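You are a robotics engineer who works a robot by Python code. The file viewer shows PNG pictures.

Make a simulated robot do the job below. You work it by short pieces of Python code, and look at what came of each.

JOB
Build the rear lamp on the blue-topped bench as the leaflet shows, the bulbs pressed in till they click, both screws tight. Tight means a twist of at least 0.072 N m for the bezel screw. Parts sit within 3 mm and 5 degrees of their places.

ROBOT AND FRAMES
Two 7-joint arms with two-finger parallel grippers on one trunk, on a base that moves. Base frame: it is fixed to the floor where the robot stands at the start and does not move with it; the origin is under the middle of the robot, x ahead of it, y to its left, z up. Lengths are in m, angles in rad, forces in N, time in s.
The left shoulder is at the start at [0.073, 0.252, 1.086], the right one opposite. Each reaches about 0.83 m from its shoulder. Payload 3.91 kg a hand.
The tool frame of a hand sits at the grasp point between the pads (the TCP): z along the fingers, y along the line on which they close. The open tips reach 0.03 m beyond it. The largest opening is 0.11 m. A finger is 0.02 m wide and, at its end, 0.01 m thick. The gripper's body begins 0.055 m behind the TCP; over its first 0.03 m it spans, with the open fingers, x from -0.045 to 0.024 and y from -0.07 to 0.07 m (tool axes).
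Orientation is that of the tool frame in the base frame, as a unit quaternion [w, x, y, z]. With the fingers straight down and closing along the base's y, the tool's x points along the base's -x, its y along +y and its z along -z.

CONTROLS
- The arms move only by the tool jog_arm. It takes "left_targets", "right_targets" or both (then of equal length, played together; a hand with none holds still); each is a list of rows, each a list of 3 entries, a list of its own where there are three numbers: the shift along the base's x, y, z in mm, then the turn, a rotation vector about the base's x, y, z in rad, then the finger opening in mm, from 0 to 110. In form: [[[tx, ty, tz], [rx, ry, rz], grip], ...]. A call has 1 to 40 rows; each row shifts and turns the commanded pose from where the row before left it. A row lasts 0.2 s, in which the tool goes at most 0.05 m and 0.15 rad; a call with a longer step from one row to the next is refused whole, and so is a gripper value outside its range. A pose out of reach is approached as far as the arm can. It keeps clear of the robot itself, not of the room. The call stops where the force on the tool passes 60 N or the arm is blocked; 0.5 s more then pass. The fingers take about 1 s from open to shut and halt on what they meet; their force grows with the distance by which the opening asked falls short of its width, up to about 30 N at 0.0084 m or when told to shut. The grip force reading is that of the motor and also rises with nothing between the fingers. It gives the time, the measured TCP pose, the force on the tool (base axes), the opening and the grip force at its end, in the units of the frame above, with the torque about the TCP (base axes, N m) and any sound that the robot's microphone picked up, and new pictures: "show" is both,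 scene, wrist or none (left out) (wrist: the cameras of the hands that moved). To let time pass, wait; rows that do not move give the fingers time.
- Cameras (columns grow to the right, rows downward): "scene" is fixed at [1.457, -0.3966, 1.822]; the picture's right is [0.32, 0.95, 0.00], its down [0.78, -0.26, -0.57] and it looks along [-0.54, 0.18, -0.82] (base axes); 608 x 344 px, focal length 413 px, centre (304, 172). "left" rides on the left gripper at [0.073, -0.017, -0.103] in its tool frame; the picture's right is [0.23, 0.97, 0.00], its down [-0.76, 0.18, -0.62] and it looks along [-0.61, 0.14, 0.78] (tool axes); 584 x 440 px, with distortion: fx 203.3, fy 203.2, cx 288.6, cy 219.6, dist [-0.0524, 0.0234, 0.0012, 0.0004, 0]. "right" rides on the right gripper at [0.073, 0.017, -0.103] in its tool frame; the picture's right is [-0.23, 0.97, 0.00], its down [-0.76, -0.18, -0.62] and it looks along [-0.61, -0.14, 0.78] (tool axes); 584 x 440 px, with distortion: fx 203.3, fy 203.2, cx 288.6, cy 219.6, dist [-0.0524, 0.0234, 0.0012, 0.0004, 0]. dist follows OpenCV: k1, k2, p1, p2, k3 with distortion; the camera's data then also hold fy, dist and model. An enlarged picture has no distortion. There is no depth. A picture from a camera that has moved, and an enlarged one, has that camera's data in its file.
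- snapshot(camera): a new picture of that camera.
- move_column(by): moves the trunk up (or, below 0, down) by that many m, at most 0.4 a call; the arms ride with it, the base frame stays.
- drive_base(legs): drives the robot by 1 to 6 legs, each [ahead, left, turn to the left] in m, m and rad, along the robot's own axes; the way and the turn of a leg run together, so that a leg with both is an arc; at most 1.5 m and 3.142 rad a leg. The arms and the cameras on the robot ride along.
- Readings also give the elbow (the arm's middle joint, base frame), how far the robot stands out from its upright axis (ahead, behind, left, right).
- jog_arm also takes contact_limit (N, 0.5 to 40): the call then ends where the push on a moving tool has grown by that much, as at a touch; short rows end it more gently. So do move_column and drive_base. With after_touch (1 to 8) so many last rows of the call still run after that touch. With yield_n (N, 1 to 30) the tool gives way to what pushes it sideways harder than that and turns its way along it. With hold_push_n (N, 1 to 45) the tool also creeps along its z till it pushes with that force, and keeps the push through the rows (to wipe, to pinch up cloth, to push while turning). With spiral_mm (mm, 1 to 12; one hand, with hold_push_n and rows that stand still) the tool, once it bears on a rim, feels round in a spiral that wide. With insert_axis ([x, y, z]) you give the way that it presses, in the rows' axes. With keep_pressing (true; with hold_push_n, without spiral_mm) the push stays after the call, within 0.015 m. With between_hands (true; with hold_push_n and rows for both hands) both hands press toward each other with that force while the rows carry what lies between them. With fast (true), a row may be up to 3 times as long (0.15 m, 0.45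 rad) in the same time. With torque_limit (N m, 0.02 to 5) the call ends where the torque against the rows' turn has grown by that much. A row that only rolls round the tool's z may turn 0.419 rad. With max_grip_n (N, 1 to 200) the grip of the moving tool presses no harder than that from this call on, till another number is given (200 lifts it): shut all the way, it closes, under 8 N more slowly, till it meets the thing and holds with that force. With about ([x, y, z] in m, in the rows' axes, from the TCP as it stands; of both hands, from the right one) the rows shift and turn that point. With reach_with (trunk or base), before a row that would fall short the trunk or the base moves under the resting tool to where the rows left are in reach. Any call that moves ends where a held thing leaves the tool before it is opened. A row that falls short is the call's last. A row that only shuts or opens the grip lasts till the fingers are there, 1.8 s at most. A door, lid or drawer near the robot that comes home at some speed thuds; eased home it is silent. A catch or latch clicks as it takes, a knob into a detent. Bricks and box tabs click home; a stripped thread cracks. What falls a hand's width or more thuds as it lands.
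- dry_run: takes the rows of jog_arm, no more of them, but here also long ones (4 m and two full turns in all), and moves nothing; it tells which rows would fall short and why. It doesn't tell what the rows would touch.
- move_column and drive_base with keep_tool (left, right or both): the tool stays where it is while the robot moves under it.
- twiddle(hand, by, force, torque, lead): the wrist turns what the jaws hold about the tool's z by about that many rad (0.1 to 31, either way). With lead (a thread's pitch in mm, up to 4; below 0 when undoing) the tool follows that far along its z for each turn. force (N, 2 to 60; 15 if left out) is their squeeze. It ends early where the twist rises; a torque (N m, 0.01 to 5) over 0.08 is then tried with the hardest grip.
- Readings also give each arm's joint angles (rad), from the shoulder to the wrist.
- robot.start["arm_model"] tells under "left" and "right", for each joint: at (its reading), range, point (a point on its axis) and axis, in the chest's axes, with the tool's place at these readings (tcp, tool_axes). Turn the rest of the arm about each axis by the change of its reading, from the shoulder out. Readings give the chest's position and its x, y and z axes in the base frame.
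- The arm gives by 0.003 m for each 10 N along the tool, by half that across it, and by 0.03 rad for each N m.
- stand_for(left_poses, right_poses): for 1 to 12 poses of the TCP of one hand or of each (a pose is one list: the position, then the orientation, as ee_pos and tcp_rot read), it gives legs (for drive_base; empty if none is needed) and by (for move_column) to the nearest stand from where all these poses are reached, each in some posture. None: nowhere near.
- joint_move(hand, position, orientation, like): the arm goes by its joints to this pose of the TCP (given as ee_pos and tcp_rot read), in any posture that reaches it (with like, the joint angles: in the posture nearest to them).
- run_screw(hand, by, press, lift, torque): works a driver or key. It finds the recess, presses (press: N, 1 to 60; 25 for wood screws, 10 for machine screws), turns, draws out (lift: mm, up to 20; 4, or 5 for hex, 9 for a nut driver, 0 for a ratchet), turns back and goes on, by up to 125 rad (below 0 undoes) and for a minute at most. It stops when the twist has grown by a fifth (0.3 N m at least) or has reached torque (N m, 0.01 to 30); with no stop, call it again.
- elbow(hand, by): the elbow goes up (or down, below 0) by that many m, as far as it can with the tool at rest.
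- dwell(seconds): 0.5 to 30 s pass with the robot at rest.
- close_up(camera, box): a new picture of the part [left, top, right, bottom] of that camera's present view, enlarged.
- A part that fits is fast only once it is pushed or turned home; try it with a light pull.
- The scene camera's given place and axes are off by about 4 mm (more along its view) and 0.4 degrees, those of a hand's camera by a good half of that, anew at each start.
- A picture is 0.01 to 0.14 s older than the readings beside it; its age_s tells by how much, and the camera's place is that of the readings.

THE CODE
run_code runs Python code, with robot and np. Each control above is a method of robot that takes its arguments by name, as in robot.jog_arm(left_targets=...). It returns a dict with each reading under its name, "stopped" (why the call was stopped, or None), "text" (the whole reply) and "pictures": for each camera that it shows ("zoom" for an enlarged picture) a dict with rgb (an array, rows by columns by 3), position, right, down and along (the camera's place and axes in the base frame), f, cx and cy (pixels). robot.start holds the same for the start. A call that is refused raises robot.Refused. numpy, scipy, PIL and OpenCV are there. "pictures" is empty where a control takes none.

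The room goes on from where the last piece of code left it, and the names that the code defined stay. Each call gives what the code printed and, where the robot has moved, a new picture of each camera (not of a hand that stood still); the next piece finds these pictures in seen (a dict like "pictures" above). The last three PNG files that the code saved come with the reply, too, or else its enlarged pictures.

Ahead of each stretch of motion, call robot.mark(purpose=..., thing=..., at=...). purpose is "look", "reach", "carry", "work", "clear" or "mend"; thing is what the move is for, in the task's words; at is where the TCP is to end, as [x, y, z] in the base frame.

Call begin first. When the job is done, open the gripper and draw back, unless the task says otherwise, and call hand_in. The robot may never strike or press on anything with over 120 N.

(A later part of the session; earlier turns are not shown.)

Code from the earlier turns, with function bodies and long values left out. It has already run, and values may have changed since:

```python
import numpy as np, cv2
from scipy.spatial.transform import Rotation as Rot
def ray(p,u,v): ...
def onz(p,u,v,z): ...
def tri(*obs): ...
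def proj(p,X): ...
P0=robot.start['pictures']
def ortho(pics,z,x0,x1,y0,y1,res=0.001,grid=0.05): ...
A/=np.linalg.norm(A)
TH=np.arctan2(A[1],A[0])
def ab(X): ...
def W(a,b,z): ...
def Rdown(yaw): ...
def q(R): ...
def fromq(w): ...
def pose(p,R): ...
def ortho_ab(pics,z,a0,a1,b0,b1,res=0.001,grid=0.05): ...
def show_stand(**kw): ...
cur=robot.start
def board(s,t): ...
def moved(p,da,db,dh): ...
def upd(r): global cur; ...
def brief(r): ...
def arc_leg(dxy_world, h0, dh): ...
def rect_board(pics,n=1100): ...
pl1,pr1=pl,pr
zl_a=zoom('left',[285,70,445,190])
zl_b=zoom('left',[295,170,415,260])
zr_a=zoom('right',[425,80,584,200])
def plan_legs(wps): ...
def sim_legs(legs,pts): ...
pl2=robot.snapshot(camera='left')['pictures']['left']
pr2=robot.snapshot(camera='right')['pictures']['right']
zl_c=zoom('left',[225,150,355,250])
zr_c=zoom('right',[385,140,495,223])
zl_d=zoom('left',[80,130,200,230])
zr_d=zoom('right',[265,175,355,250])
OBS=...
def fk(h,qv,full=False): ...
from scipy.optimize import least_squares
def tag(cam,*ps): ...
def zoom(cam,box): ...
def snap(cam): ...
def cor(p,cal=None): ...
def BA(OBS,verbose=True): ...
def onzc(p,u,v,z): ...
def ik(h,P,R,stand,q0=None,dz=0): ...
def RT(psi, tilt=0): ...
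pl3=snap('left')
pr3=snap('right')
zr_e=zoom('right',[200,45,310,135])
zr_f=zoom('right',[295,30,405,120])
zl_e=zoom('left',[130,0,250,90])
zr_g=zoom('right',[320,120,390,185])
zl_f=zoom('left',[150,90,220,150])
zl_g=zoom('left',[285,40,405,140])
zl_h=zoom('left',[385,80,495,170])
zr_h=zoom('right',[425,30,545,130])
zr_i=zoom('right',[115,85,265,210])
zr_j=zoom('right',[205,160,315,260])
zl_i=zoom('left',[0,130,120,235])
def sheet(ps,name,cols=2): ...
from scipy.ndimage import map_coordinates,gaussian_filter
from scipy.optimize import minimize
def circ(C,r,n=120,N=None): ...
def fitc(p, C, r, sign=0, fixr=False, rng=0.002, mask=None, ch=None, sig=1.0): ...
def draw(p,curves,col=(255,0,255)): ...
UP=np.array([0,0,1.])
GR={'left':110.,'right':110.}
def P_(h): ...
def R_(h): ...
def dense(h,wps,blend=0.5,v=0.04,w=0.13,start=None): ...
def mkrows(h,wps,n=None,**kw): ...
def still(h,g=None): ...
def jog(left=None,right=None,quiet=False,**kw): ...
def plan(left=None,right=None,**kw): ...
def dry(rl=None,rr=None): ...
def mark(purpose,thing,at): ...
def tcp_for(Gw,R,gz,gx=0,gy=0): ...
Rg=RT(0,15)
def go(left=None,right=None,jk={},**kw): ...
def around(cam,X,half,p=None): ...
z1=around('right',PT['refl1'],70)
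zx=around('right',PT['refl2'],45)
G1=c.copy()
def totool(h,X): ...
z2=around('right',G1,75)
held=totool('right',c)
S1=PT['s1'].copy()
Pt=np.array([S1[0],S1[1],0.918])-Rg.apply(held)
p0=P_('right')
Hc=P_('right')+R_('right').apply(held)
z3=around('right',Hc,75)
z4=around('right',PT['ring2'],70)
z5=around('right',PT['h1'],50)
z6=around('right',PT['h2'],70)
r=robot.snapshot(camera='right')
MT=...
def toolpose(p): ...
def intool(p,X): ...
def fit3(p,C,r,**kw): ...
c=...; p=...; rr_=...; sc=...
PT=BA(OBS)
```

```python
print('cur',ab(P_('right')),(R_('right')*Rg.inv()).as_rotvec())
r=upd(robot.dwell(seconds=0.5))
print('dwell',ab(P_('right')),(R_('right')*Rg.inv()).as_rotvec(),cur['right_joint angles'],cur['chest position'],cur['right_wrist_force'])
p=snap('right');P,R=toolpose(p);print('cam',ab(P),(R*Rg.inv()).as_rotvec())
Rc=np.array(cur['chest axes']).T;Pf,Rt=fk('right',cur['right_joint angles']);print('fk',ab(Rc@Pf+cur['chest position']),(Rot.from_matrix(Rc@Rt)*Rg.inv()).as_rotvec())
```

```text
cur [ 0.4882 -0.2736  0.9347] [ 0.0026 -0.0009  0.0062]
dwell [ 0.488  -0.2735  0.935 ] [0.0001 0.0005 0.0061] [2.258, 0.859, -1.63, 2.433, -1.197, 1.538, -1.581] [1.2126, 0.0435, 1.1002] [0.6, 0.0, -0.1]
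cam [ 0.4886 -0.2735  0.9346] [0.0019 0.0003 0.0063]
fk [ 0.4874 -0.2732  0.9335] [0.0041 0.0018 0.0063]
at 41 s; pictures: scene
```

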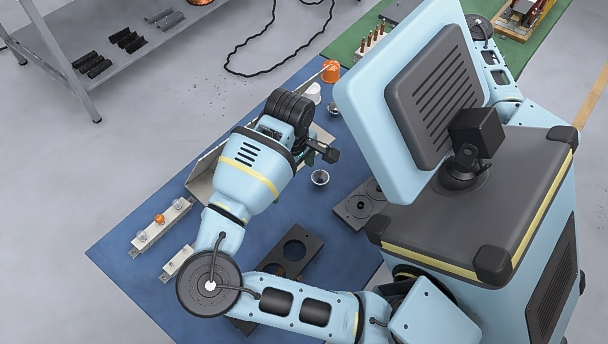

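```python
def fixp(p,tcp):
    if p['cam']=='scene': return p
    P,R=toolpose(p);p['pos0']=p.get('pos0',np.array(p['position']));p['position']=np.array(tcp)+R.apply(MT[p['cam']][0]);return p
groups=[([P0['left']],[0.4123,0.1295,1.1007]),([P0['right']],[0.3419,-0.1296,1.1641]),
([pl1,zl_a,zl_b],[0.561,-0.1154,1.1007]),([pr1,zr_a],[0.5304,-0.381,1.1628]),
([pl2,zl_c,zl_d],[1.0157,-0.6922,1.1011]),([pr2,zr_c,zr_d],[1.2722,-0.608,1.1623]),
([pl3,zl_e,zl_f,zl_g,zl_h,zl_i],[0.9826,-0.2596,1.1006]),([pr3,zr_e,zr_f,zr_g,zr_h,zr_i,zr_j],[0.9009,-0.0024,1.1625]),
([z1,zx],z1['tcp']),([z2],W(0.2478,-0.0858,0.8928)),([z3,z4,z5,z6],W(0.4881,-0.2735,0.9349))]
for ps,t in groups:
    P,R=toolpose(ps[0]);print(ps[0]['cam'],R.inv().apply(P-np.array(t))*1000)
    for p in ps: fixp(p,t)
_zoom,_snap=zoom,snap
def zoom(cam,box): 
    p=_zoom(cam,box);return p if cam=='scene' else fixp(p,P_(cam))
def snap(cam):
    p=_snap(cam);return p if cam=='scene' else fixp(p,P_(cam))
PT=BA(OBS)
for p,C in [(z2,G1),(z3,Hc)]:
    c,uv,sc=fit3(p,C,0.025);print('rim',ab(c),intool(p,c))
```

```text
left [-0.0916  0.083   0.0344]
right [ 0.3779 -0.0989  0.2221]
left [-1.1571  0.5845 -1.1496]
right [ 0.6023 -0.9037 -1.0907]
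left [-0.0037  0.4258 -0.447 ]
right [-1.2046  1.4784  0.258 ]
left [ 1.063   1.3652 -0.7422]
right [-0.4788  1.6689 -0.565 ]
right [-1.5133 -0.2284 -0.9152]
right [-1.0013 -0.6068 -1.6926]
right [0.5038 0.1344 0.7449]
scene [-3.3172 -2.5219 -0.0323 -2.1465  8.283  -1.2243] sd [2.3633 2.6539 1.7474 2.2508 2.0365 1.3388]
left [-0.9225 -1.1061 -4.2707  2.8594  1.2937  0.8534] sd [0.6888 1.3708 1.5493 3.0101 1.2265 1.194 ]
right [-0.2599  2.6753 -1.3256  7.6903  0.8521  3.2924] sd [0.7649 0.7358 1.5893 1.8533 1.1822 1.2294]
boltS [ 0.2106 -0.8834  0.8516] sd [0.6 0.5 2.3] res [[0.1, -0.6], [1.7, 0.6], [1.2, 1.1]]
boltB [ 0.1003 -0.8886  0.8516] sd [1.  0.4 2.4] res [[0.4, -0.4], [1.4, 0.5], [2.0, 1.4]]
screwA [ 0.2101 -0.8531  0.8811] sd [0.6 0.5 2.2] res [[-0.1, -0.3], [0.0, -0.3]]
screwB [ 0.2102 -0.8089  0.8805] sd [0.6 0.6 2.2] res [[0.0, 0.1], [0.0, 0.1]]
bulbA [ 0.1007 -0.8512  0.89  ] sd [1.1 0.6 2.5] res [[1.1, -0.4], [-2.1, 1.3], [-3.4, -0.4]]
bulbO [ 0.1001 -0.7924  0.8876] sd [1.  0.5 2.3] res [[0.8, -0.8], [-0.9, 1.4], [-1.0, -0.1]]
bulbC [ 0.1002 -0.7343  0.8886] sd [1.  0.6 2.4] res [[-0.4, -0.5], [-0.2, -0.6]]
bzhole [ 0.4202 -0.848   0.8811] sd [0.4 0.5 1.9] res [[0.9, 0.1], [0.4, 0.6], [0.1, 0.5], [0.6, -0.3]]
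bzbolt [ 0.4192 -0.7199  0.8523] sd [0.4 0.5 1.9] res [[0.8, 1.2], [-1.6, 0.4], [0.4, -0.1], [-0.6, -0.9]]
bzc1 [ 0.4652 -0.8594  0.8807] sd [0.4 0.5 1.9] res [[0.7, -0.6], [-1.3, 1.2], [-1.3, -0.8], [0.1, -0.5]]
bzc2 [ 0.3756 -0.8599  0.8809] sd [0.4 0.5 1.9] res [[0.3, -0.2], [1.4, 0.4], [0.6, 0.5], [0.4, -0.3]]
bzc1b [ 0.4646 -0.8598  0.8616] sd [0.5 1.  2.2] res [[0.2, -0.5], [0.1, 0.7]]
bzc2b [ 0.3756 -0.8599  0.8618] sd [0.5 0.8 2.3] res [[-0.1, 0.2], [-0.0, -0.3]]
refl2 [ 0.216  -0.1933  0.8784] sd [0.4 0.4 1.9] res [[-0.8, 1.1], [-0.9, -1.2], [1.2, 1.3], [1.0, 1.2], [-0.8, -0.1], [-0.6, 0.9]]
refl1 [ 0.2511 -0.087   0.8795] sd [0.5 0.7 2.1] res [[0.2, -0.1], [0.8, 0.6], [0.8, 0.7]]
white [ 0.114  -0.1856  0.9039] sd [0.6 0.5 2.1] res [[-1.1, 1.4], [-1.7, -2.9], [0.5, -0.3], [-1.0, 0.1]]
red [ 0.321  -0.1805  0.9045] sd [0.6 0.6 2.1] res [[0.2, 0.2], [0.1, 1.6], [-0.2, 1.3]]
tip [ 0.3245 -0.1022  0.8517] sd [0.6 0.7 2.2] res [[-0.8, -0.1], [1.3, -0.5], [0.0, 0.7]]
bzhole1 [ 0.4182 -0.5906  0.8798] sd [0.4 0.7 2.2] res [[-0.5, 0.8], [0.0, -0.8]]
bzc3 [ 0.4631 -0.5789  0.8807] sd [0.5 0.6 2.1] res [[-0.7, 0.8], [0.1, -0.9]]
bzc4 [ 0.3726 -0.5806  0.8775] sd [0.4 0.7 2.3] res [[0.0, -0.1], [-0.0, 0.1]]
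h1 [ 0.4979 -0.2213  0.8649] sd [0.8 0.9 3. ] res [[0.7, -0.3], [-0.5, 0.0], [-1.6, 0.2]]
h2 [ 0.4627 -0.4755  0.8657] sd [0.4 0.4 1.9] res [[3.0, -0.7], [-0.6, 0.3], [-0.0, -1.0], [-0.8, -0.1]]
hc1 [ 0.5439 -0.2153  0.8636] sd [0.8 1.  2.9] res [[-0.5, -0.3], [-1.0, -0.0]]
hc2 [ 0.4555 -0.2041  0.8658] sd [1.2 1.  3.3] res [[-0.4, -0.7], [-1.1, -0.4]]
hc3 [ 0.5052 -0.4941  0.8616] sd [0.5 0.6 2.1] res [[0.2, 0.4], [0.8, 0.3]]
hc4 [ 0.4168 -0.4811  0.8633] sd [0.4 0.4 2.1] res [[-0.0, -1.2], [-0.4, 1.0], [0.2, -0.1]]
stand [ 0.2759 -0.2705  0.8481] sd [1.1 0.6 2.3] res [[0.1, 0.9], [0.2, -0.6]]
refl3 [ 0.3357 -0.4275  0.8773] sd [0.5 0.4 2.1] res [[-0.0, 0.3], [0.0, 0.2], [0.5, 0.4]]
ring1 [ 0.4908 -0.2697  0.862 ] sd [0.7 0.7 2.7] res [[-0.2, -0.3], [-0.5, -0.1]]
ring2 [ 0.4804 -0.3482  0.8638] sd [0.5 0.5 2.1] res [[1.7, -1.2], [-0.3, -0.7], [-0.3, -0.4], [-1.6, 0.2]]
ring3 [ 0.4697 -0.4256  0.8648] sd [0.4 0.6 2. ] res [[3.1, -1.2], [0.1, -1.3], [-1.3, 0.6]]
s1 [ 0.4909 -0.2708  0.8742] sd [0.7 0.7 2.7] res [[0.1, 0.1], [0.1, 0.0]]
s2 [ 0.4802 -0.3487  0.8753] sd [0.5 0.5 2.1] res [[2.0, -0.4], [0.4, 0.2], [-0.2, -1.1], [-1.4, 0.1]]
s3 [ 0.4698 -0.4261  0.8752] sd [0.4 0.6 2. ] res [[0.5, 0.3], [0.3, -0.2], [-0.2, -0.3]]
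rim [ 0.2503 -0.0858  0.8781] [-0.0014 -0.      0.0149]
rim [ 0.4906 -0.2733  0.9201] [-0.0014 -0.0002  0.0149]
at 41 s; pictures: none, as the robot has not moved
```

```python
print([np.linalg.norm(PT[a][:2]-PT[b][:2]) for a,b in [('h1','h2'),('s1','s3'),('ring1','ring3'),('bzhole','bzhole1'),('hc1','hc2'),('hc3','hc4')]])
zz=zoom('right',[240,130,340,205])
HZ=0.864
def hfit(obs,x0=None,wz=0.002):
    # obs: (pic,u,v,along,dz) with along measured from the middle socket towards the plug end
    def pts(x): 
        d=np.array([np.cos(x[3]),np.sin(x[3]),0]);return lambda s,dz:x[:3]+s*d+dz*UP
    d0=PT['h1']-PT['h2'];x0=np.array([*PT['ring2'][:2],HZ,np.arctan2(d0[1],d0[0])])
    def res(x):
        f=pts(x);return np.concatenate([(proj(cor(p),f(s,dz))[0]-[u,v])/1.0 for p,u,v,s,dz in obs]+[[(x[2]-HZ)/wz]])
    s=least_squares(res,x0,x_scale=0.001);print('hfit',ab(s.x[:3]),np.degrees(s.x[3]-TH),np.round(s.fun,1));return pts(s.x)
c1,r1,uv1,sc=fitc(zz,W(0.491,-0.270,HZ),0.0344,1,fixr=True);print(ab(c1),sc)
obs=[(zz,*uv1,0.078,0),(z5,290.5,216,0.1283,0.0005),(*OBS['ring2'][-1],0,0),(*OBS['ring3'][-1],-0.078,0),(z6,349.5,213.5,-0.1283,0.0005)]
hf=hfit(obs)
S=hf(0.078,0.011);c,uv,sc=fit3(z3,Hc,0.025);print('socket',ab(S),'rim',ab(c))
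sheet([draw(zz,[circ(hf(0.078,0),0.0344),circ(S,0.009),circ(S,0.0065),circ(c,0.025),circ(c-0.021*UP,0.01),circ(c-0.03*UP,0.01)]),zz],'a.png')
```

```text
[np.float64(0.2566086925139289), np.float64(0.15673561475577186), np.float64(0.1572800300302655), np.float64(0.2573409701845033), np.float64(0.08915361568326292), np.float64(0.08936702165602348)]
[ 0.4912 -0.2707  0.864 ] 2.089704873475688
hfit [ 0.4805 -0.3484  0.865 ] 82.10215712221921 [ 2.7  0.5 -2.8 -0.2  1.3  0.3  0.1  0.2 -1.3 -0.9  0.5]
socket [ 0.4912 -0.2712  0.876 ] rim [ 0.4906 -0.2733  0.9201]
at 41 s; pictures: a.png
```

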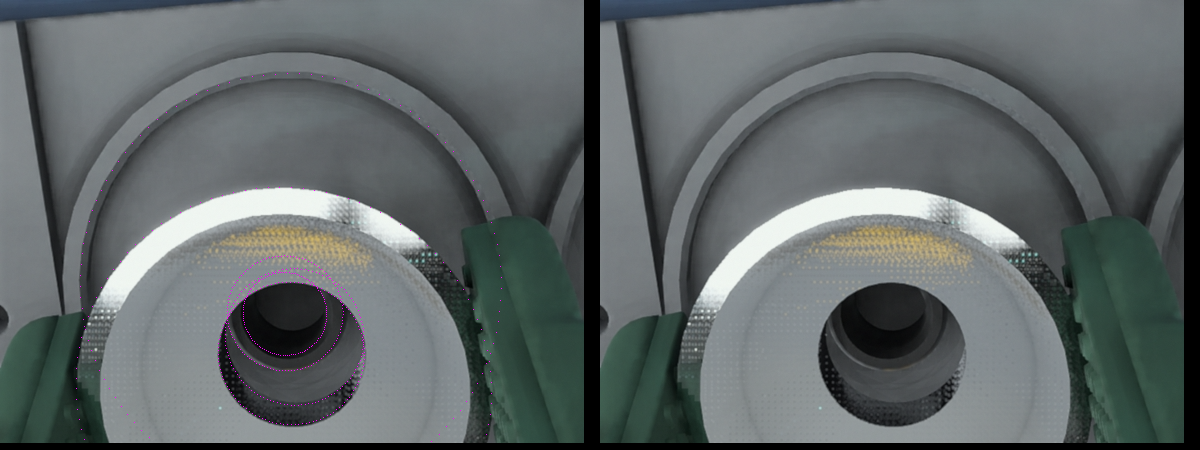

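```python
def R0(d,g,rot=(0,0,0)): return [(np.array(d,float)*1000).tolist(),list(map(float,rot)),float(g)]
d=hf(0.0785,0)-c;d[2]=0
rows=[R0(d-0.004*UP,40),R0(-0.005*UP,40),R0(-0.004*UP,40),R0(-0.004*UP,40),R0(-0.004*UP,40),R0(-0.004*UP,40)]+[R0(-0.0015*UP,40)]*6
mark('carry','reflector',P_('right')+d-0.03*UP)
r=jog(right=rows,contact_limit=3)
Hc=P_('right')+R_('right').apply([-0.0014,-0.0002,0.0149])
z3=around('right',Hc,65)
c,uv,sc=fit3(z3,Hc,0.025);print('rim',ab(c),intool(z3,c))
sheet([draw(z3,[circ(c,0.025),circ(hf(0.0785,0.011),0.009),circ(hf(0.0785,0),0.0344)]),z3],'a.png')
```

```text
right t 43.6 ab [ 0.4888 -0.2708  0.9069] F [-0.4, -0.6, 0.4] T [-0.01, 0.02, 0.01] w 0.048 gf 7.9 stop stopped in row 9 (right hand): the force on the tool changed by as much as was asked; the commanded pose now lies on the row's line, as far along as the tool got
   >> ["right joints allow a turn about the tool's z of: [4.887, -1.396]", "stopped in row 9 (right hand): the force on the tool changed by as much as was asked; the commanded pose now lies on the row's line, as far along as the tool got"]
rim [ 0.4913 -0.2708  0.8924] [-0.0013 -0.      0.0147]
at 44 s; pictures: scene, right, a.png
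```

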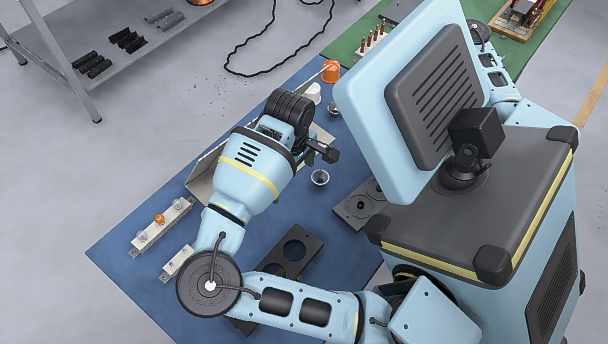

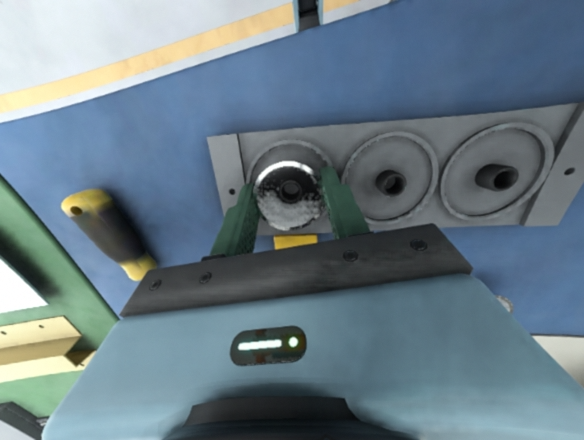

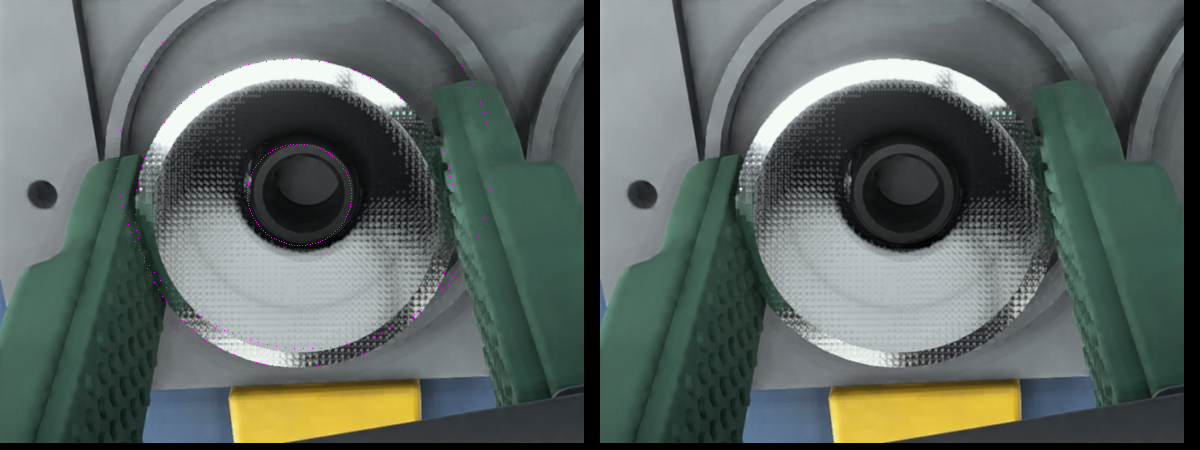

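```python
zz=zoom('scene',[215,70,375,215])
Pl,Rl=P_('left'),R_('left')
cs=[circ(Pl+UP*h,r) for h,r in [(0.19,0.06),(0.25,0.06),(0.12,0.1)]]+[Pl+Rl.apply(np.array([[0.073,-0.017,-0.103]]))+np.random.randn(30,3)*0.001]
sheet([zz,draw(zz,cs)],'a.png')
```

```text
at 44 s; pictures: a.png
```

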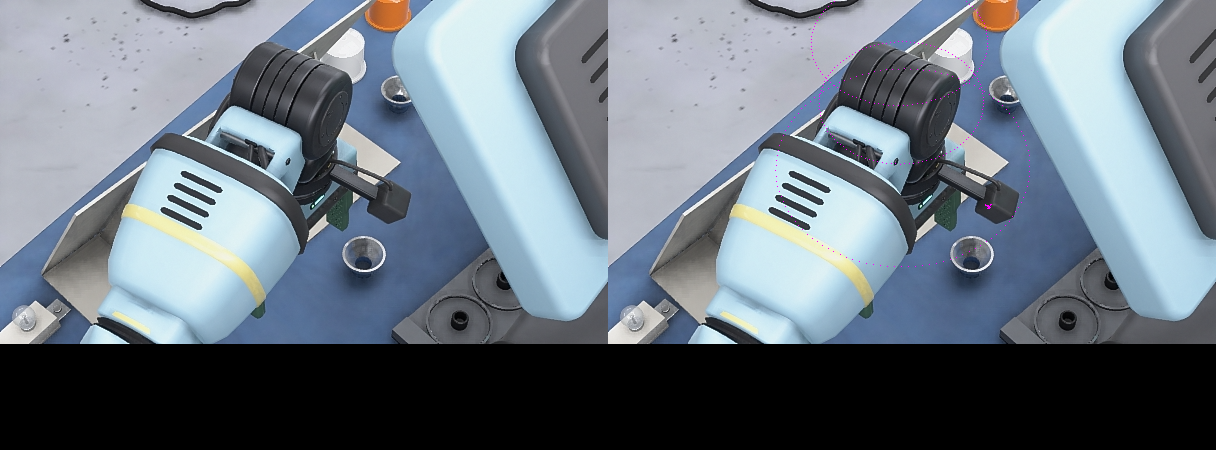

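```python
mark('clear','reflector',P_('right')+0.05*UP)
jog(right=[still('right',62)],quiet=True)
Rg=RT(-90,25);G2=PT['refl2'].copy();G2[2]=0.878
Pg=tcp_for(G2,Rg,0.015)
mark('reach','reflector',Pg)
p0=P_('right')
go(right=[(p0+0.06*UP,None,64),(W(0.33,-0.175,0.985),RT(-55,22),70),(Pg+0.05*UP,Rg,72)])
z1=around('right',G2,70)
c,uv,sc=fit3(z1,G2,0.025);print(ab(c),sc,ab(P_('right')),ab(toolpose(z1)[0]))
sheet([draw(z1,[circ(c,0.025)])],'a.png',1)
```

```text
>> ["right joints allow a turn about the tool's z of: [4.887, -1.396]"]
right t 47.7 ab [ 0.2149 -0.1878  0.9415] F [-0.3, -0.6, -0.7] T [-0.01, 0.0, -0.04] w 0.0719 gf 0.1 stop None
   >> ["right joints allow a turn about the tool's z of: [4.189, -2.094]"]
[ 0.2164 -0.193   0.8774] 9.320256308915676 [ 0.2149 -0.1878  0.9415] [ 0.2149 -0.1878  0.9415]
at 48 s; pictures: scene, right, a.png
```

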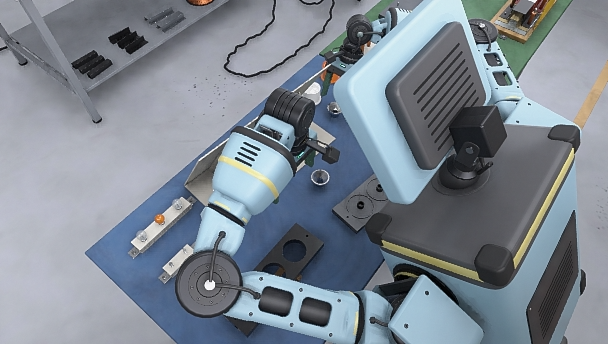

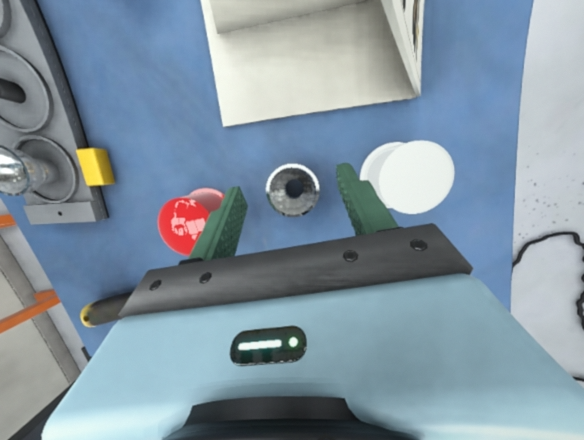

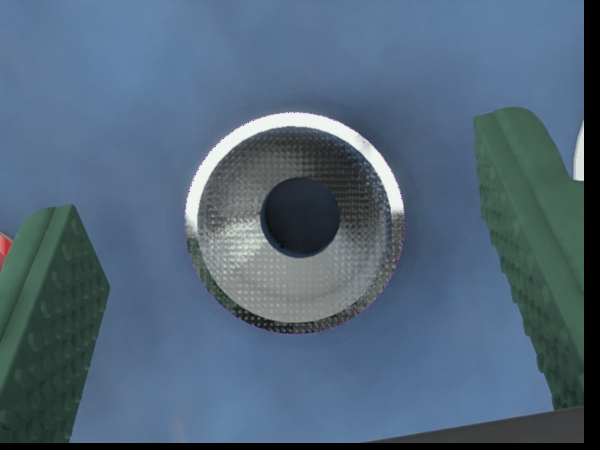

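```python
_jog=jog
def jog(left=None,right=None,quiet=False,**kw):
    a={}
    if left is not None: a['left_targets']=left
    if right is not None: a['right_targets']=right
    r=upd(robot.jog_arm(**a,**kw))
    for h,rows in (('left',left),('right',right)):
        if rows is not None:
            GR[h]=rows[-1][2]
            if not quiet: print(h,'t',r['time'],'ab',ab(r[h+'_ee_pos']),'F',r[h+'_wrist_force'],'T',r[h+'_torque'],'w',r[h+'_gripper_width'],'gf',r[h+'_grip_force'])
    ex=[l for l in r['text'].split('\n') if not l.startswith(('time','left_','right_','trunk travel','robot x','stands out','chest','right joints allow','left joints allow'))]
    if ex or r['stopped']: print('   >>',ex,'' if r['stopped'] in ex else r['stopped'])
    return r
OBS['refl2'].append((z1,*uv))
G2=c.copy();Pg=tcp_for(G2,Rg,0.015)
go(right=[(Pg,Rg,62)],v=0.025)
r=jog(right=[still('right',40),still('right',40)],max_grip_n=10)
assert 0.045<r['right_gripper_width']<0.051
z2=around('right',G2,70);c,uv,sc=fit3(z2,G2,0.025);held=intool(z2,c);print(held,sc)
Rp=RT(-45,25);S=hf(0,0)
Pt=np.array([S[0],S[1],0.917])-Rp.apply(held)
mark('carry','reflector',Pt-0.025*UP)
p0=P_('right')
go(right=[(p0+0.075*UP+0.005*A,Rg),(W(0.35,-0.23,0.972),RT(-72,25)),(np.array([Pt[0],Pt[1],0.962]),Rp),(Pt,Rp)])
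def look_house(cam,feats,hf0):
    obs=[];pics=[];p=snap(cam)
    for kind,s in feats:
        if kind=='ring':
            C=hf0(s,0);z=around(cam,C,62,p);c,r,uv,sc=fitc(z,C,0.0344,1,fixr=True,rng=0.003)
        elif kind=='hole':
            C=hf0(s,0.0005);z=around(cam,C,40,p);c,r,uv,sc=fitc(z,C,0.0026,1,fixr=True,rng=0.003)
        print(kind,s,'offset',ab(c)-ab(C),round(sc,1));obs.append((z,*uv,s,0 if kind=='ring' else 0.0005));pics.append(draw(z,[circ(c,r)]))
    return obs,pics
obs,pics=look_house('right',[('ring',0),('ring',-0.0785),('hole',-0.1285),('ring',0.0785)],hf)
hf2=hfit(obs)
Hc=P_('right')+R_('right').apply(held);z3=around('right',Hc,60);c,uv,sc=fit3(z3,Hc,0.025);print('rim',ab(c),intool(z3,c),'socket',ab(hf2(0,0.011)))
sheet([draw(z3,[circ(c,0.025),circ(hf2(0,0.011),0.009),circ(c-0.021*UP,0.01)])]+pics[:3],'a.png')
```

```text
right t 49.1 ab [ 0.217  -0.1855  0.8906] F [0.6, 0.0, 0.3] T [0.0, 0.02, -0.01] w 0.0621 gf 0.1
right t 50.7 ab [ 0.2168 -0.1861  0.8914] F [0.9, -1.1, -0.1] T [-0.02, 0.0, 0.03] w 0.0485 gf 7.9
[ 0.0005 -0.      0.0147] 8.810003872095514
right t 53.6 ab [ 0.4777 -0.3441  0.9303] F [-0.7, -0.3, -0.1] T [0.03, -0.02, -0.03] w 0.0485 gf 8.6
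ring 0 offset [0.0008 0.0004 0.    ] 1.6
ring -0.0785 offset [ 0.0014 -0.0003  0.    ] 3.4
hole -0.1285 offset [0.0013 0.0007 0.    ] 6.0
ring 0.0785 offset [ 0.0014 -0.0011  0.    ] 1.6
hfit [ 0.4817 -0.3485  0.8637] 82.10558467486375 [-0.1 -3.8 -1.4  3.1  0.6 -0.6  0.4  1.7 -0.1]
rim [ 0.4823 -0.3489  0.9173] [0.0004 0.     0.0146] socket [ 0.4817 -0.3485  0.8747]
at 54 s; pictures: scene, right, a.png
```

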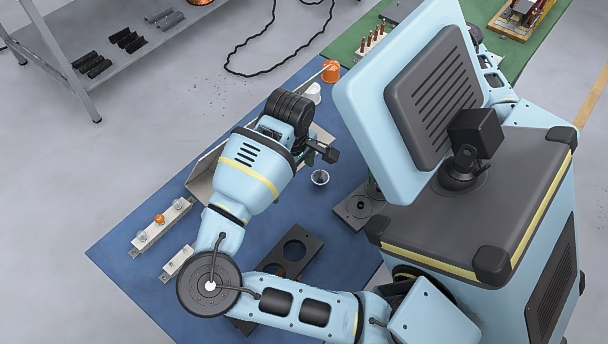

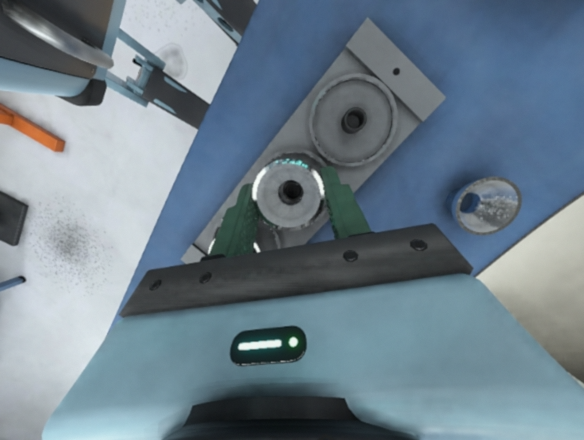

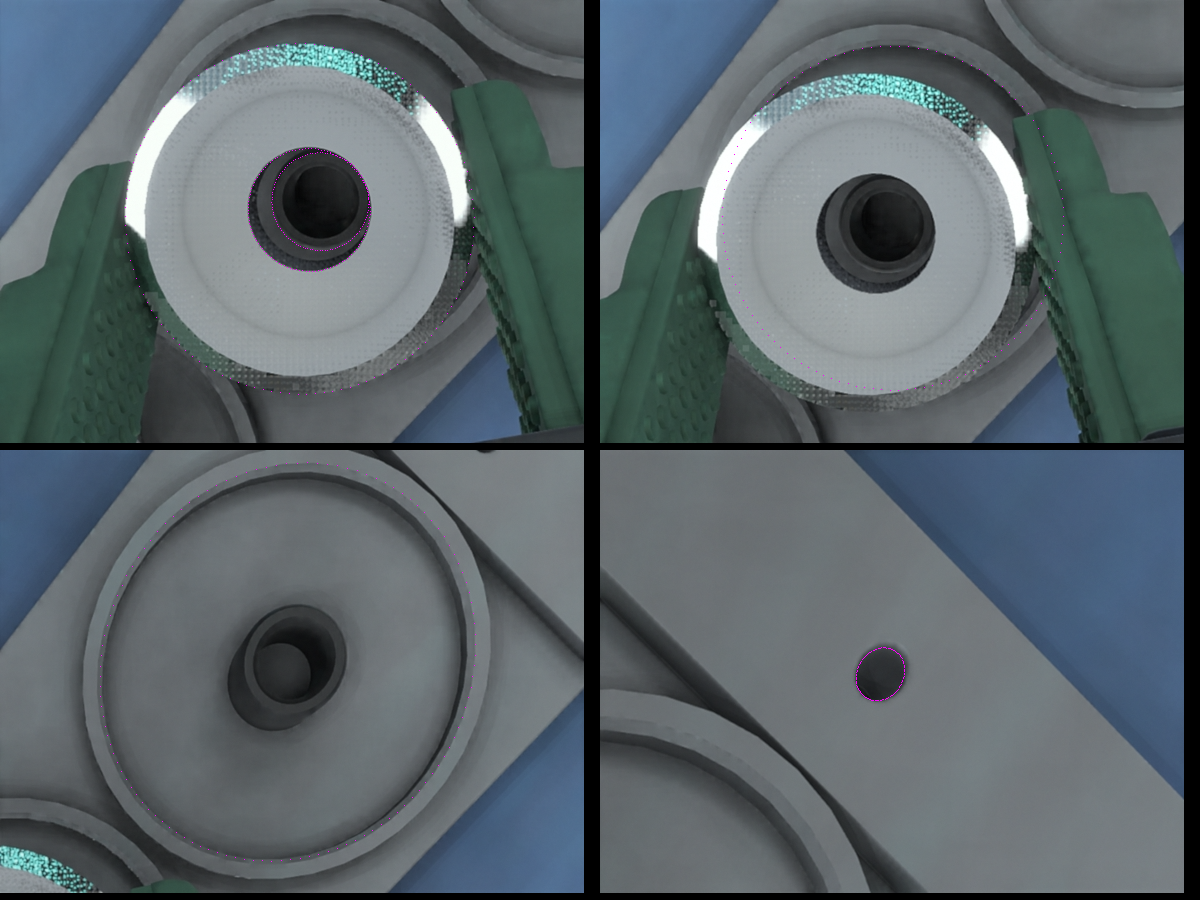

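```python
OBS['ring3'].append(obs[1][:3]);OBS['h2'].append(obs[2][:3])
zq=around('right',PT['refl3'],50);cq,uvq,sc=fit3(zq,PT['refl3'],0.025);print(ab(cq),sc);OBS['refl3'].append((zq,*uvq))
def lower(h,d,drop,g,lim=3,fine=0.0015,nf=5,pre=0.004):
    # drop: expected way to the touch; quick rows till pre short of it, then short ones
    d=np.array([d[0],d[1],0]);q_=max(drop-pre,0.001);n=int(np.ceil(q_/0.0048))
    rows=[R0(d*(i==0)-q_/n*UP,g) for i in range(n)]+[R0(-fine*UP,g)]*nf
    return jog(**{h:rows},contact_limit=lim)
r=lower('right',hf2(0,0)-c,c[2]-0.8915,40)
Hc=P_('right')+R_('right').apply(held);z3=around('right',Hc,60);c,uv,sc=fit3(z3,Hc,0.025);print('rim',ab(c),intool(z3,c))
sheet([draw(z3,[circ(c,0.025),circ(hf2(0,0.011),0.009)])],'a.png',1)
```

```text
[ 0.3373 -0.4284  0.8776] 6.604307462698399
right t 55.9 ab [ 0.4751 -0.3434  0.9041] F [0.1, -0.3, 0.9] T [0.03, 0.01, 0.01] w 0.0485 gf 8.3
   >> ["stopped in row 9 (right hand): the force on the tool changed by as much as was asked; the commanded pose now lies on the row's line, as far along as the tool got"] 
rim [ 0.4797 -0.3482  0.8912] [0.0005 0.     0.0145]
at 56 s; pictures: scene, right, a.png
```

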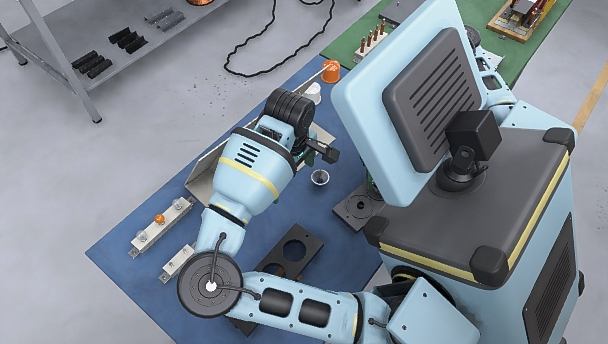

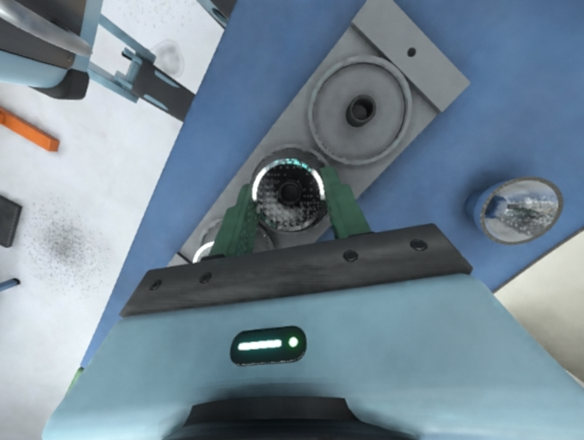

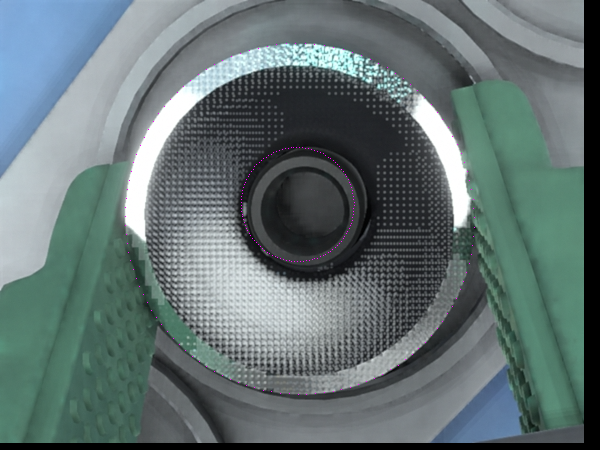

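```python
def fixp(p,tcp):
    if p['cam']=='scene': return p
    P,R=toolpose(p);p['pos0']=p.get('pos0',np.array(p['position']));p['position']=0.5*(np.array(tcp)+R.apply(MT[p['cam']][0])+p['pos0']);return p
OR=onzc(zl_a,471,169,0.904);print('orange',ab(OR))
mark('clear','reflector',P_('right')+0.05*UP)
jog(right=[still('right',60)],quiet=True)
Ro=RT(-100,18);Po=tcp_for([OR[0],OR[1],0.885],Ro,0.01)
Rg=RT(30,10);G3=PT['refl3'].copy();G3[2]=0.8778;Pg=tcp_for(G3,Rg,0.015)
mark('reach','reflector',Pg)
p0=P_('right')
go(right=[(p0+0.065*UP,None,62),(W(0.33,-0.13,0.99),RT(-75,20),76),(Po+0.07*UP,Ro,84)],left=[(W(0.37,-0.53,1.05),RT(12,4),95),(Pg+0.05*UP,Rg,72)])
z1=around('left',G3,70)
c,uv,sc=fit3(z1,G3,0.025);print(ab(c),sc,ab(P_('left')),ab(toolpose(z1)[0]))
zo=around('right',OR,80)
sheet([draw(z1,[circ(c,0.025)]),zo],'a.png',2)
```

```text
orange [ 0.1003 -0.0609  0.904 ]
left t 60.2 ab [ 0.3349 -0.4282  0.9436] F [-0.1, 0.2, 0.3] T [0.04, 0.03, 0.0] w 0.0721 gf 0.1
right t 60.2 ab [ 0.1019 -0.0582  0.9668] F [0.1, 0.2, 0.9] T [0.04, 0.04, 0.01] w 0.0835 gf 0.1
[ 0.3337 -0.4302  0.8689] 6.32622986806853 [ 0.3349 -0.4282  0.9436] [ 0.3344 -0.4284  0.9427]
at 60 s; pictures: scene, right, left, a.png
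```

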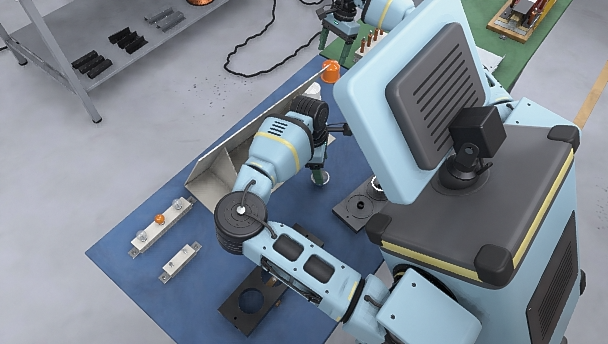

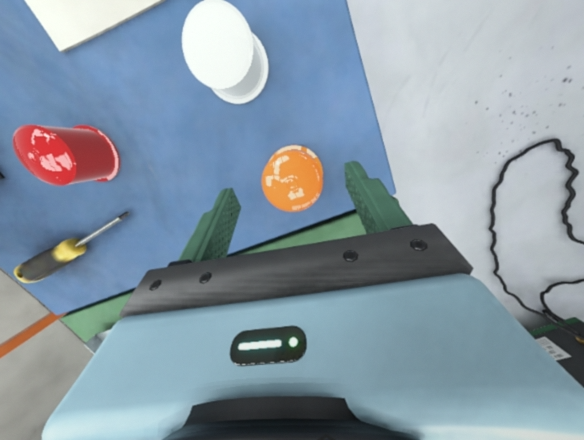

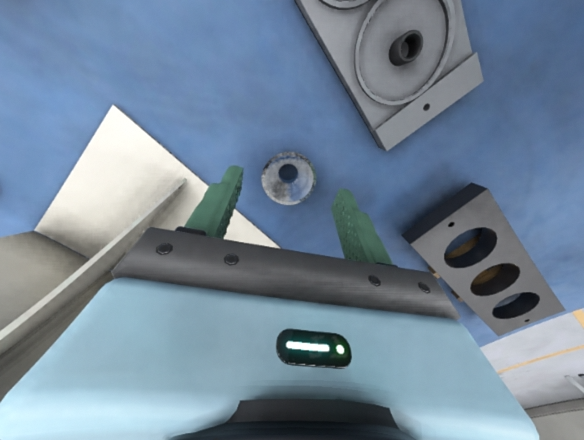

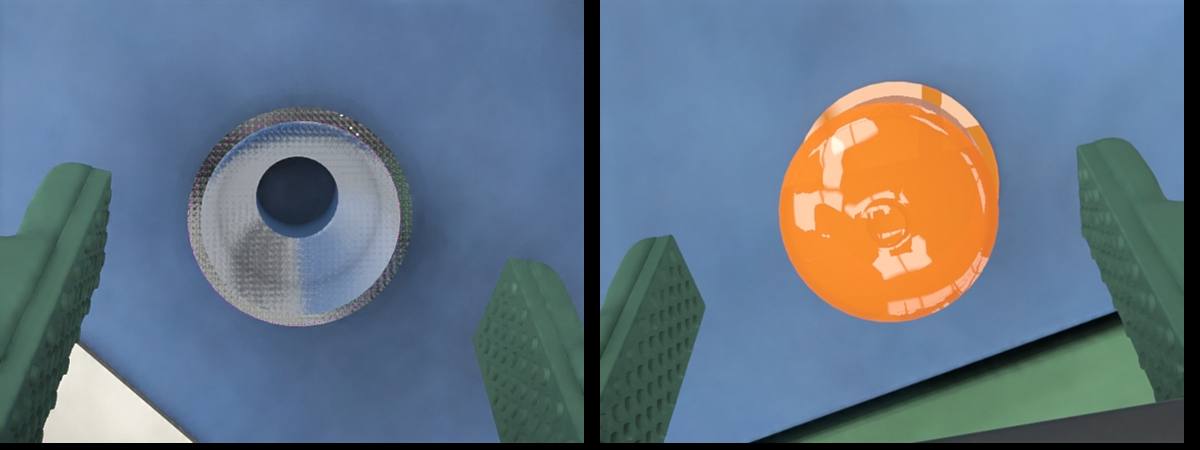

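```python
def fitm(p,C,circles,rng=0.003,freez=True,sig=1.0,N=None):
    # circles: (dz, r, sign); one rigid stack of level circles
    pc=cor(p);im=p['rgb'].astype(float);im=np.stack([gaussian_filter(im[...,i],sig) for i in range(3)],-1)
    H,Wd=im.shape[:2];C=np.array(C,float);rd=C-pc['position'];dd=1.3*np.linalg.norm(rd)/p['f'];rd/=np.linalg.norm(rd)
    def samp(P):
        uv=proj(pc,P);ok=(uv[:,0]>1)&(uv[:,0]<Wd-2)&(uv[:,1]>1)&(uv[:,1]<H-2)
        return np.stack([map_coordinates(im[...,i],[uv[:,1],uv[:,0]],order=1) for i in range(3)],-1),ok
    def cen(x): return C+[x[0],x[1],0]+(rd*x[2]*4 if freez else 0)
    def cost(x):
        c=cen(x);t=0
        for dz,r,sg in circles:
            o,k1=samp(circ(c+dz*(UP if N is None else N),r+dd,N=N));i,k2=samp(circ(c+dz*(UP if N is None else N),r-dd,N=N));d=o-i
            g=np.linalg.norm(d,axis=1) if sg==0 else sg*d.mean(1);g=np.sign(g)*np.sqrt(np.abs(g)+1e-9);t-=(g*(k1&k2)).mean()
        return t
    best=min((cost([a,b,0]),a,b,0) for a in np.linspace(-rng,rng,15) for b in np.linspace(-rng,rng,15))
    x0=np.array(best[1:],float);s=minimize(cost,x0,method='Nelder-Mead',options=dict(initial_simplex=np.vstack([x0,x0+np.eye(3)*0.0003]),xatol=1e-5,fatol=1e-4))
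    c=cen(s.x);return c,proj(pc,c)[0],-s.fun
REF=[(0,0.025,0),(0,0.022,0),(-0.021,0.01,0)]
c,uv,sc=fitm(z1,G3,REF);print(ab(c),sc);OBS['refl3'].append((z1,*uv))
obs,pics=look_house('left',[('ring',-0.0785),('hole',-0.1285)],hf)
OBS['ring3'].append(obs[0][:3]);OBS['h2'].append(obs[1][:3])
sheet([draw(z1,[circ(c,0.025),circ(c,0.022),circ(c-0.021*UP,0.01)])]+pics,'a.png',2)
G3=c+(c-cor(z1)['position'])*(0.8778-c[2])/(c[2]-cor(z1)['position'][2]);print(ab(G3))
assert np.linalg.norm(G3-PT['refl3'])<0.004
Pg=tcp_for(G3,Rg,0.015)
go(left=[(Pg,Rg,62)],v=0.025)
r=jog(left=[still('left',40),still('left',40)],max_grip_n=10)
assert 0.045<r['left_gripper_width']<0.051
z2=around('left',G3,70);c,uv,sc=fitm(z2,G3,REF);held=intool(z2,c);print(held,sc)
Rp=RT(25,10);S=hf(-0.0785,0)
Pt=np.array([S[0],S[1],0.917])-Rp.apply(held)
mark('carry','reflector',Pt-0.025*UP)
p0=P_('left')
go(left=[(p0+0.055*UP+0.005*A,Rg),(np.array([Pt[0],Pt[1],0.948]),Rp),(Pt,Rp)])
obs,pics=look_house('left',[('ring',-0.0785),('hole',-0.1285),('ring',0),('ring',0.0785),('hole',0.1285)],hf)
hf2=hfit(obs)
Hc=P_('left')+R_('left').apply(held);z3=around('left',Hc,60);c,uv,sc=fitm(z3,Hc,REF);print('rim',ab(c),intool(z3,c),'socket',ab(hf2(-0.0785,0.011)))
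sheet([draw(z3,[circ(c,0.025),circ(hf2(-0.0785,0.011),0.009),circ(c-0.021*UP,0.01)])]+pics,'b.png')
```

```text
[ 0.3377 -0.4277  0.8804] 23.016181393478224
ring -0.0785 offset [0.0012 0.0012 0.    ] 3.6
hole -0.1285 offset [0.0014 0.0006 0.    ] 6.6
[ 0.3372 -0.4284  0.8778]
left t 61.7 ab [ 0.334  -0.4303  0.8906] F [-0.4, -0.7, 0.6] T [-0.04, 0.03, -0.03] w 0.0621 gf 0.1
left t 63.3 ab [ 0.3341 -0.4302  0.8905] F [0.1, 0.1, 0.1] T [0.0, 0.0, -0.01] w 0.0485 gf 7.5
[ 0.0016 -0.0002  0.0121] 22.430937323216078
left t 65.2 ab [ 0.4673 -0.4293  0.931 ] F [-0.5, 0.3, -0.5] T [0.0, -0.03, 0.02] w 0.0485 gf 8.0
ring -0.0785 offset [0.0017 0.0003 0.    ] 2.2
hole -0.1285 offset [-0.0033 -0.0013  0.    ] 2.6
ring 0 offset [0.0011 0.0003 0.    ] 2.2
ring 0.0785 offset [ 0.0012 -0.0007  0.    ] 2.2
hole 0.1285 offset [-0.0041 -0.0009  0.    ] 0.0
hfit [ 0.4787 -0.3486  0.8638] 82.68600781740447 [ -6.5  10.6   6.2 -22.1  -3.7  17.   -7.4  28.5   4.8 -15.4  -0.1]
rim [ 0.4708 -0.427   0.9196] [ 0.0019 -0.0002  0.0118] socket [ 0.4687 -0.4264  0.8748]
at 65 s; pictures: scene, left, a.png, b.png
```

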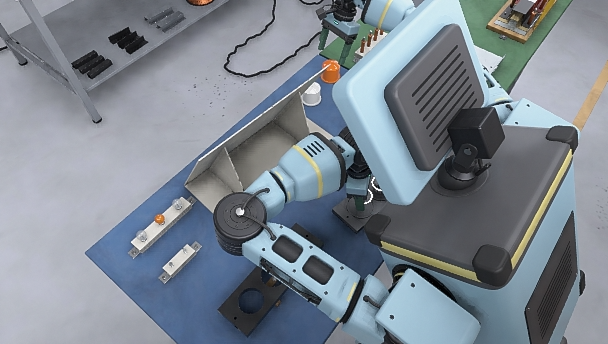

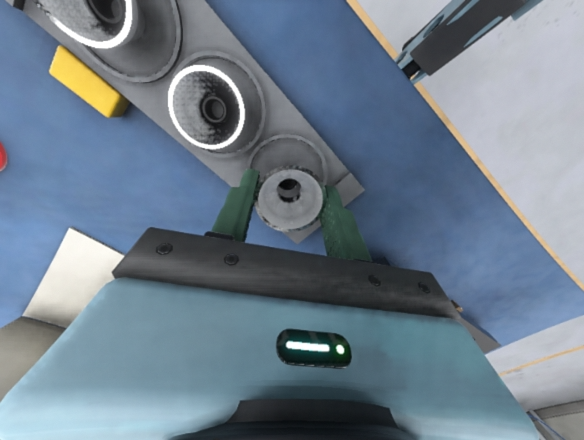

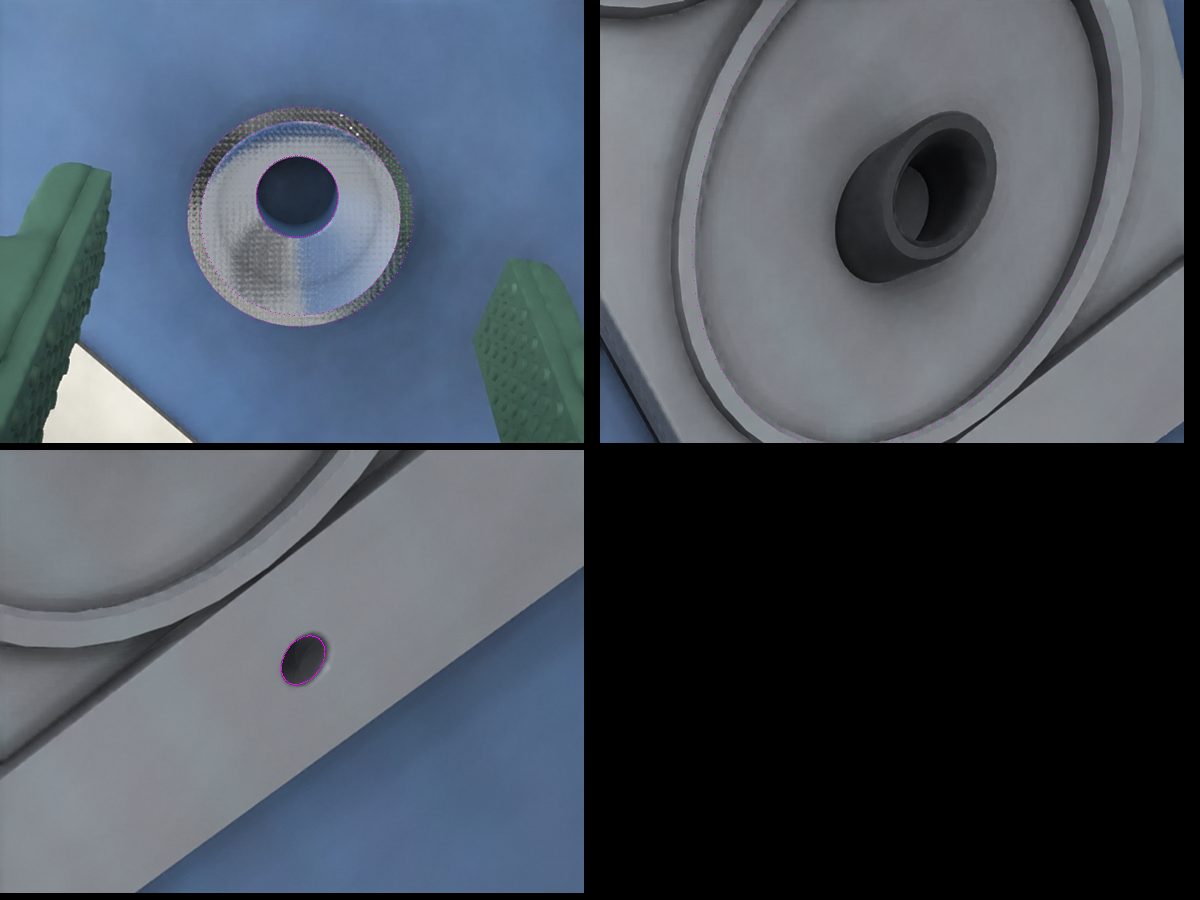

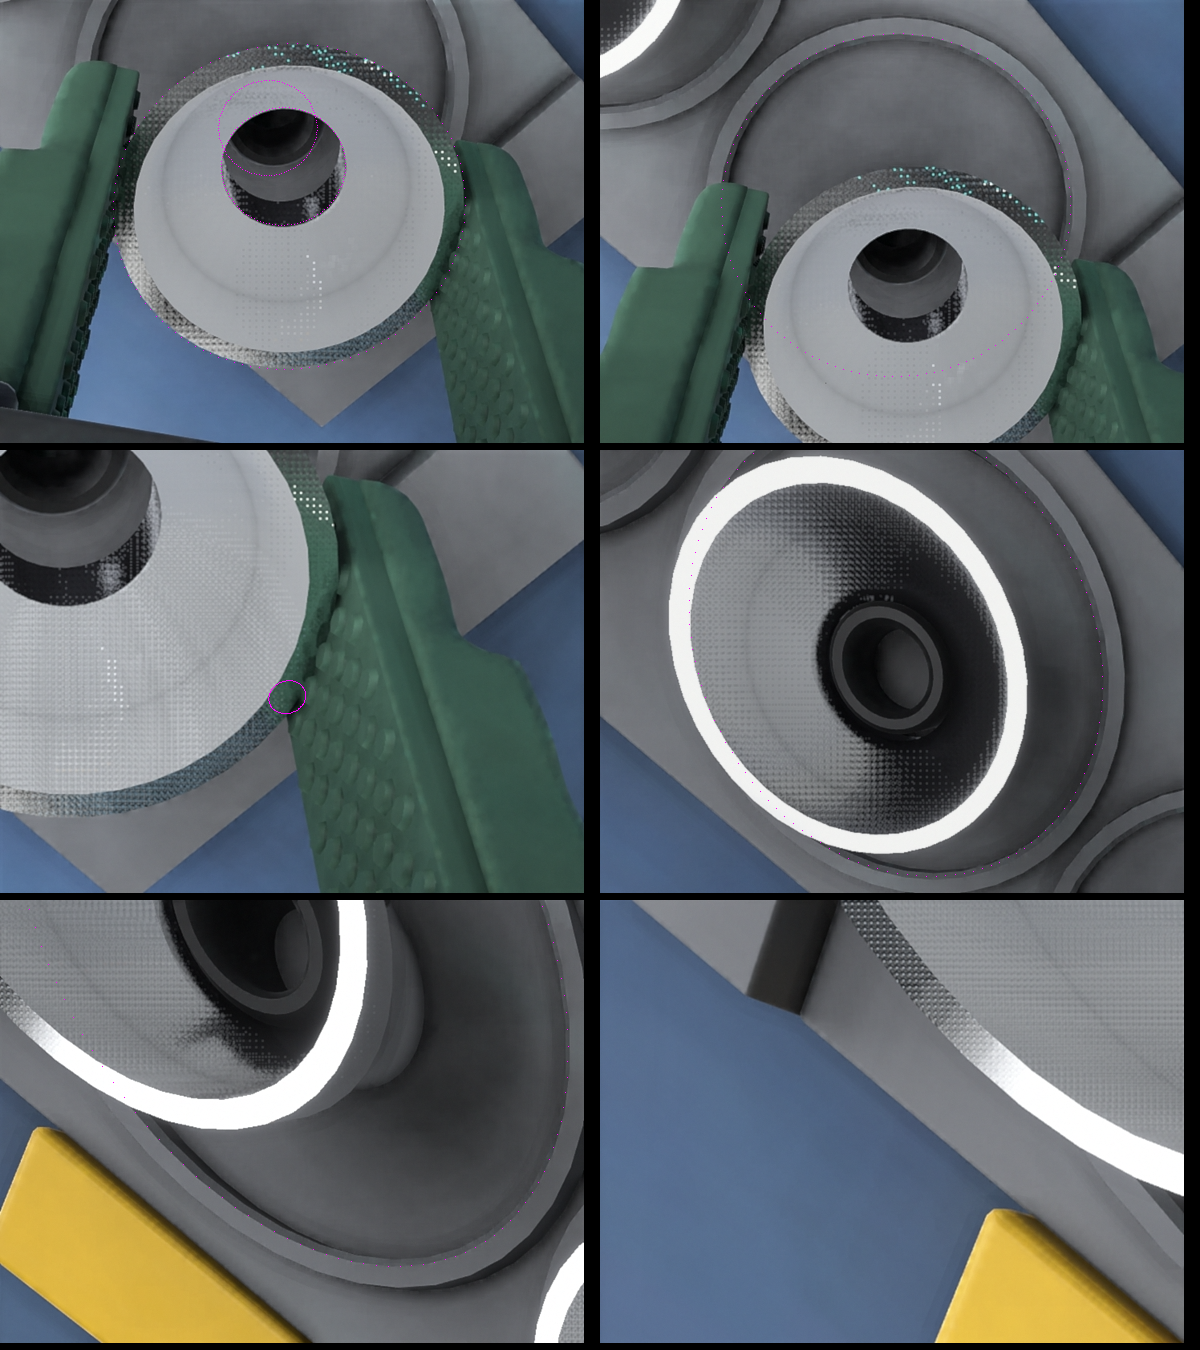

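```python
hf2=hfit([obs[0],obs[2],obs[3]],wz=0.004)
cc,uvv,sc=fitm(obs[2][0],hf2(0,0.028),[(0,0.025,-1),(0,0.022,1),(-0.016,0.009,0),(-0.016,0.007,0)]);print('refl2 rim',ab(cc),sc)
cc,uvv,sc=fitm(obs[0][0],hf2(-0.0785,0),[(0,0.0344,1),(0,0.0382,0)],freez=False);print('ring3',ab(cc),sc)
print('socket',ab(hf2(-0.0785,0.011)),'rim',ab(c))
sheet([draw(z3,[circ(c,0.025),circ(hf2(-0.0785,0.011),0.009),circ(c-0.021*UP,0.01)]),draw(obs[0][0],[circ(cc,0.0344),circ(cc,0.0382)])],'b.png')
```

```text
hfit [ 0.4816 -0.3481  0.8635] 82.24347381505092 [-1.5 -0.3  2.6  0.1 -1.   0.1 -0.1]
refl2 rim [ 0.4816 -0.349   0.8942] 28.66931296714904
ring3 [ 0.4703 -0.4266  0.8635] 6.514976375536158
socket [ 0.471  -0.4259  0.8745] rim [ 0.4708 -0.427   0.9196]
at 65 s; pictures: b.png
```

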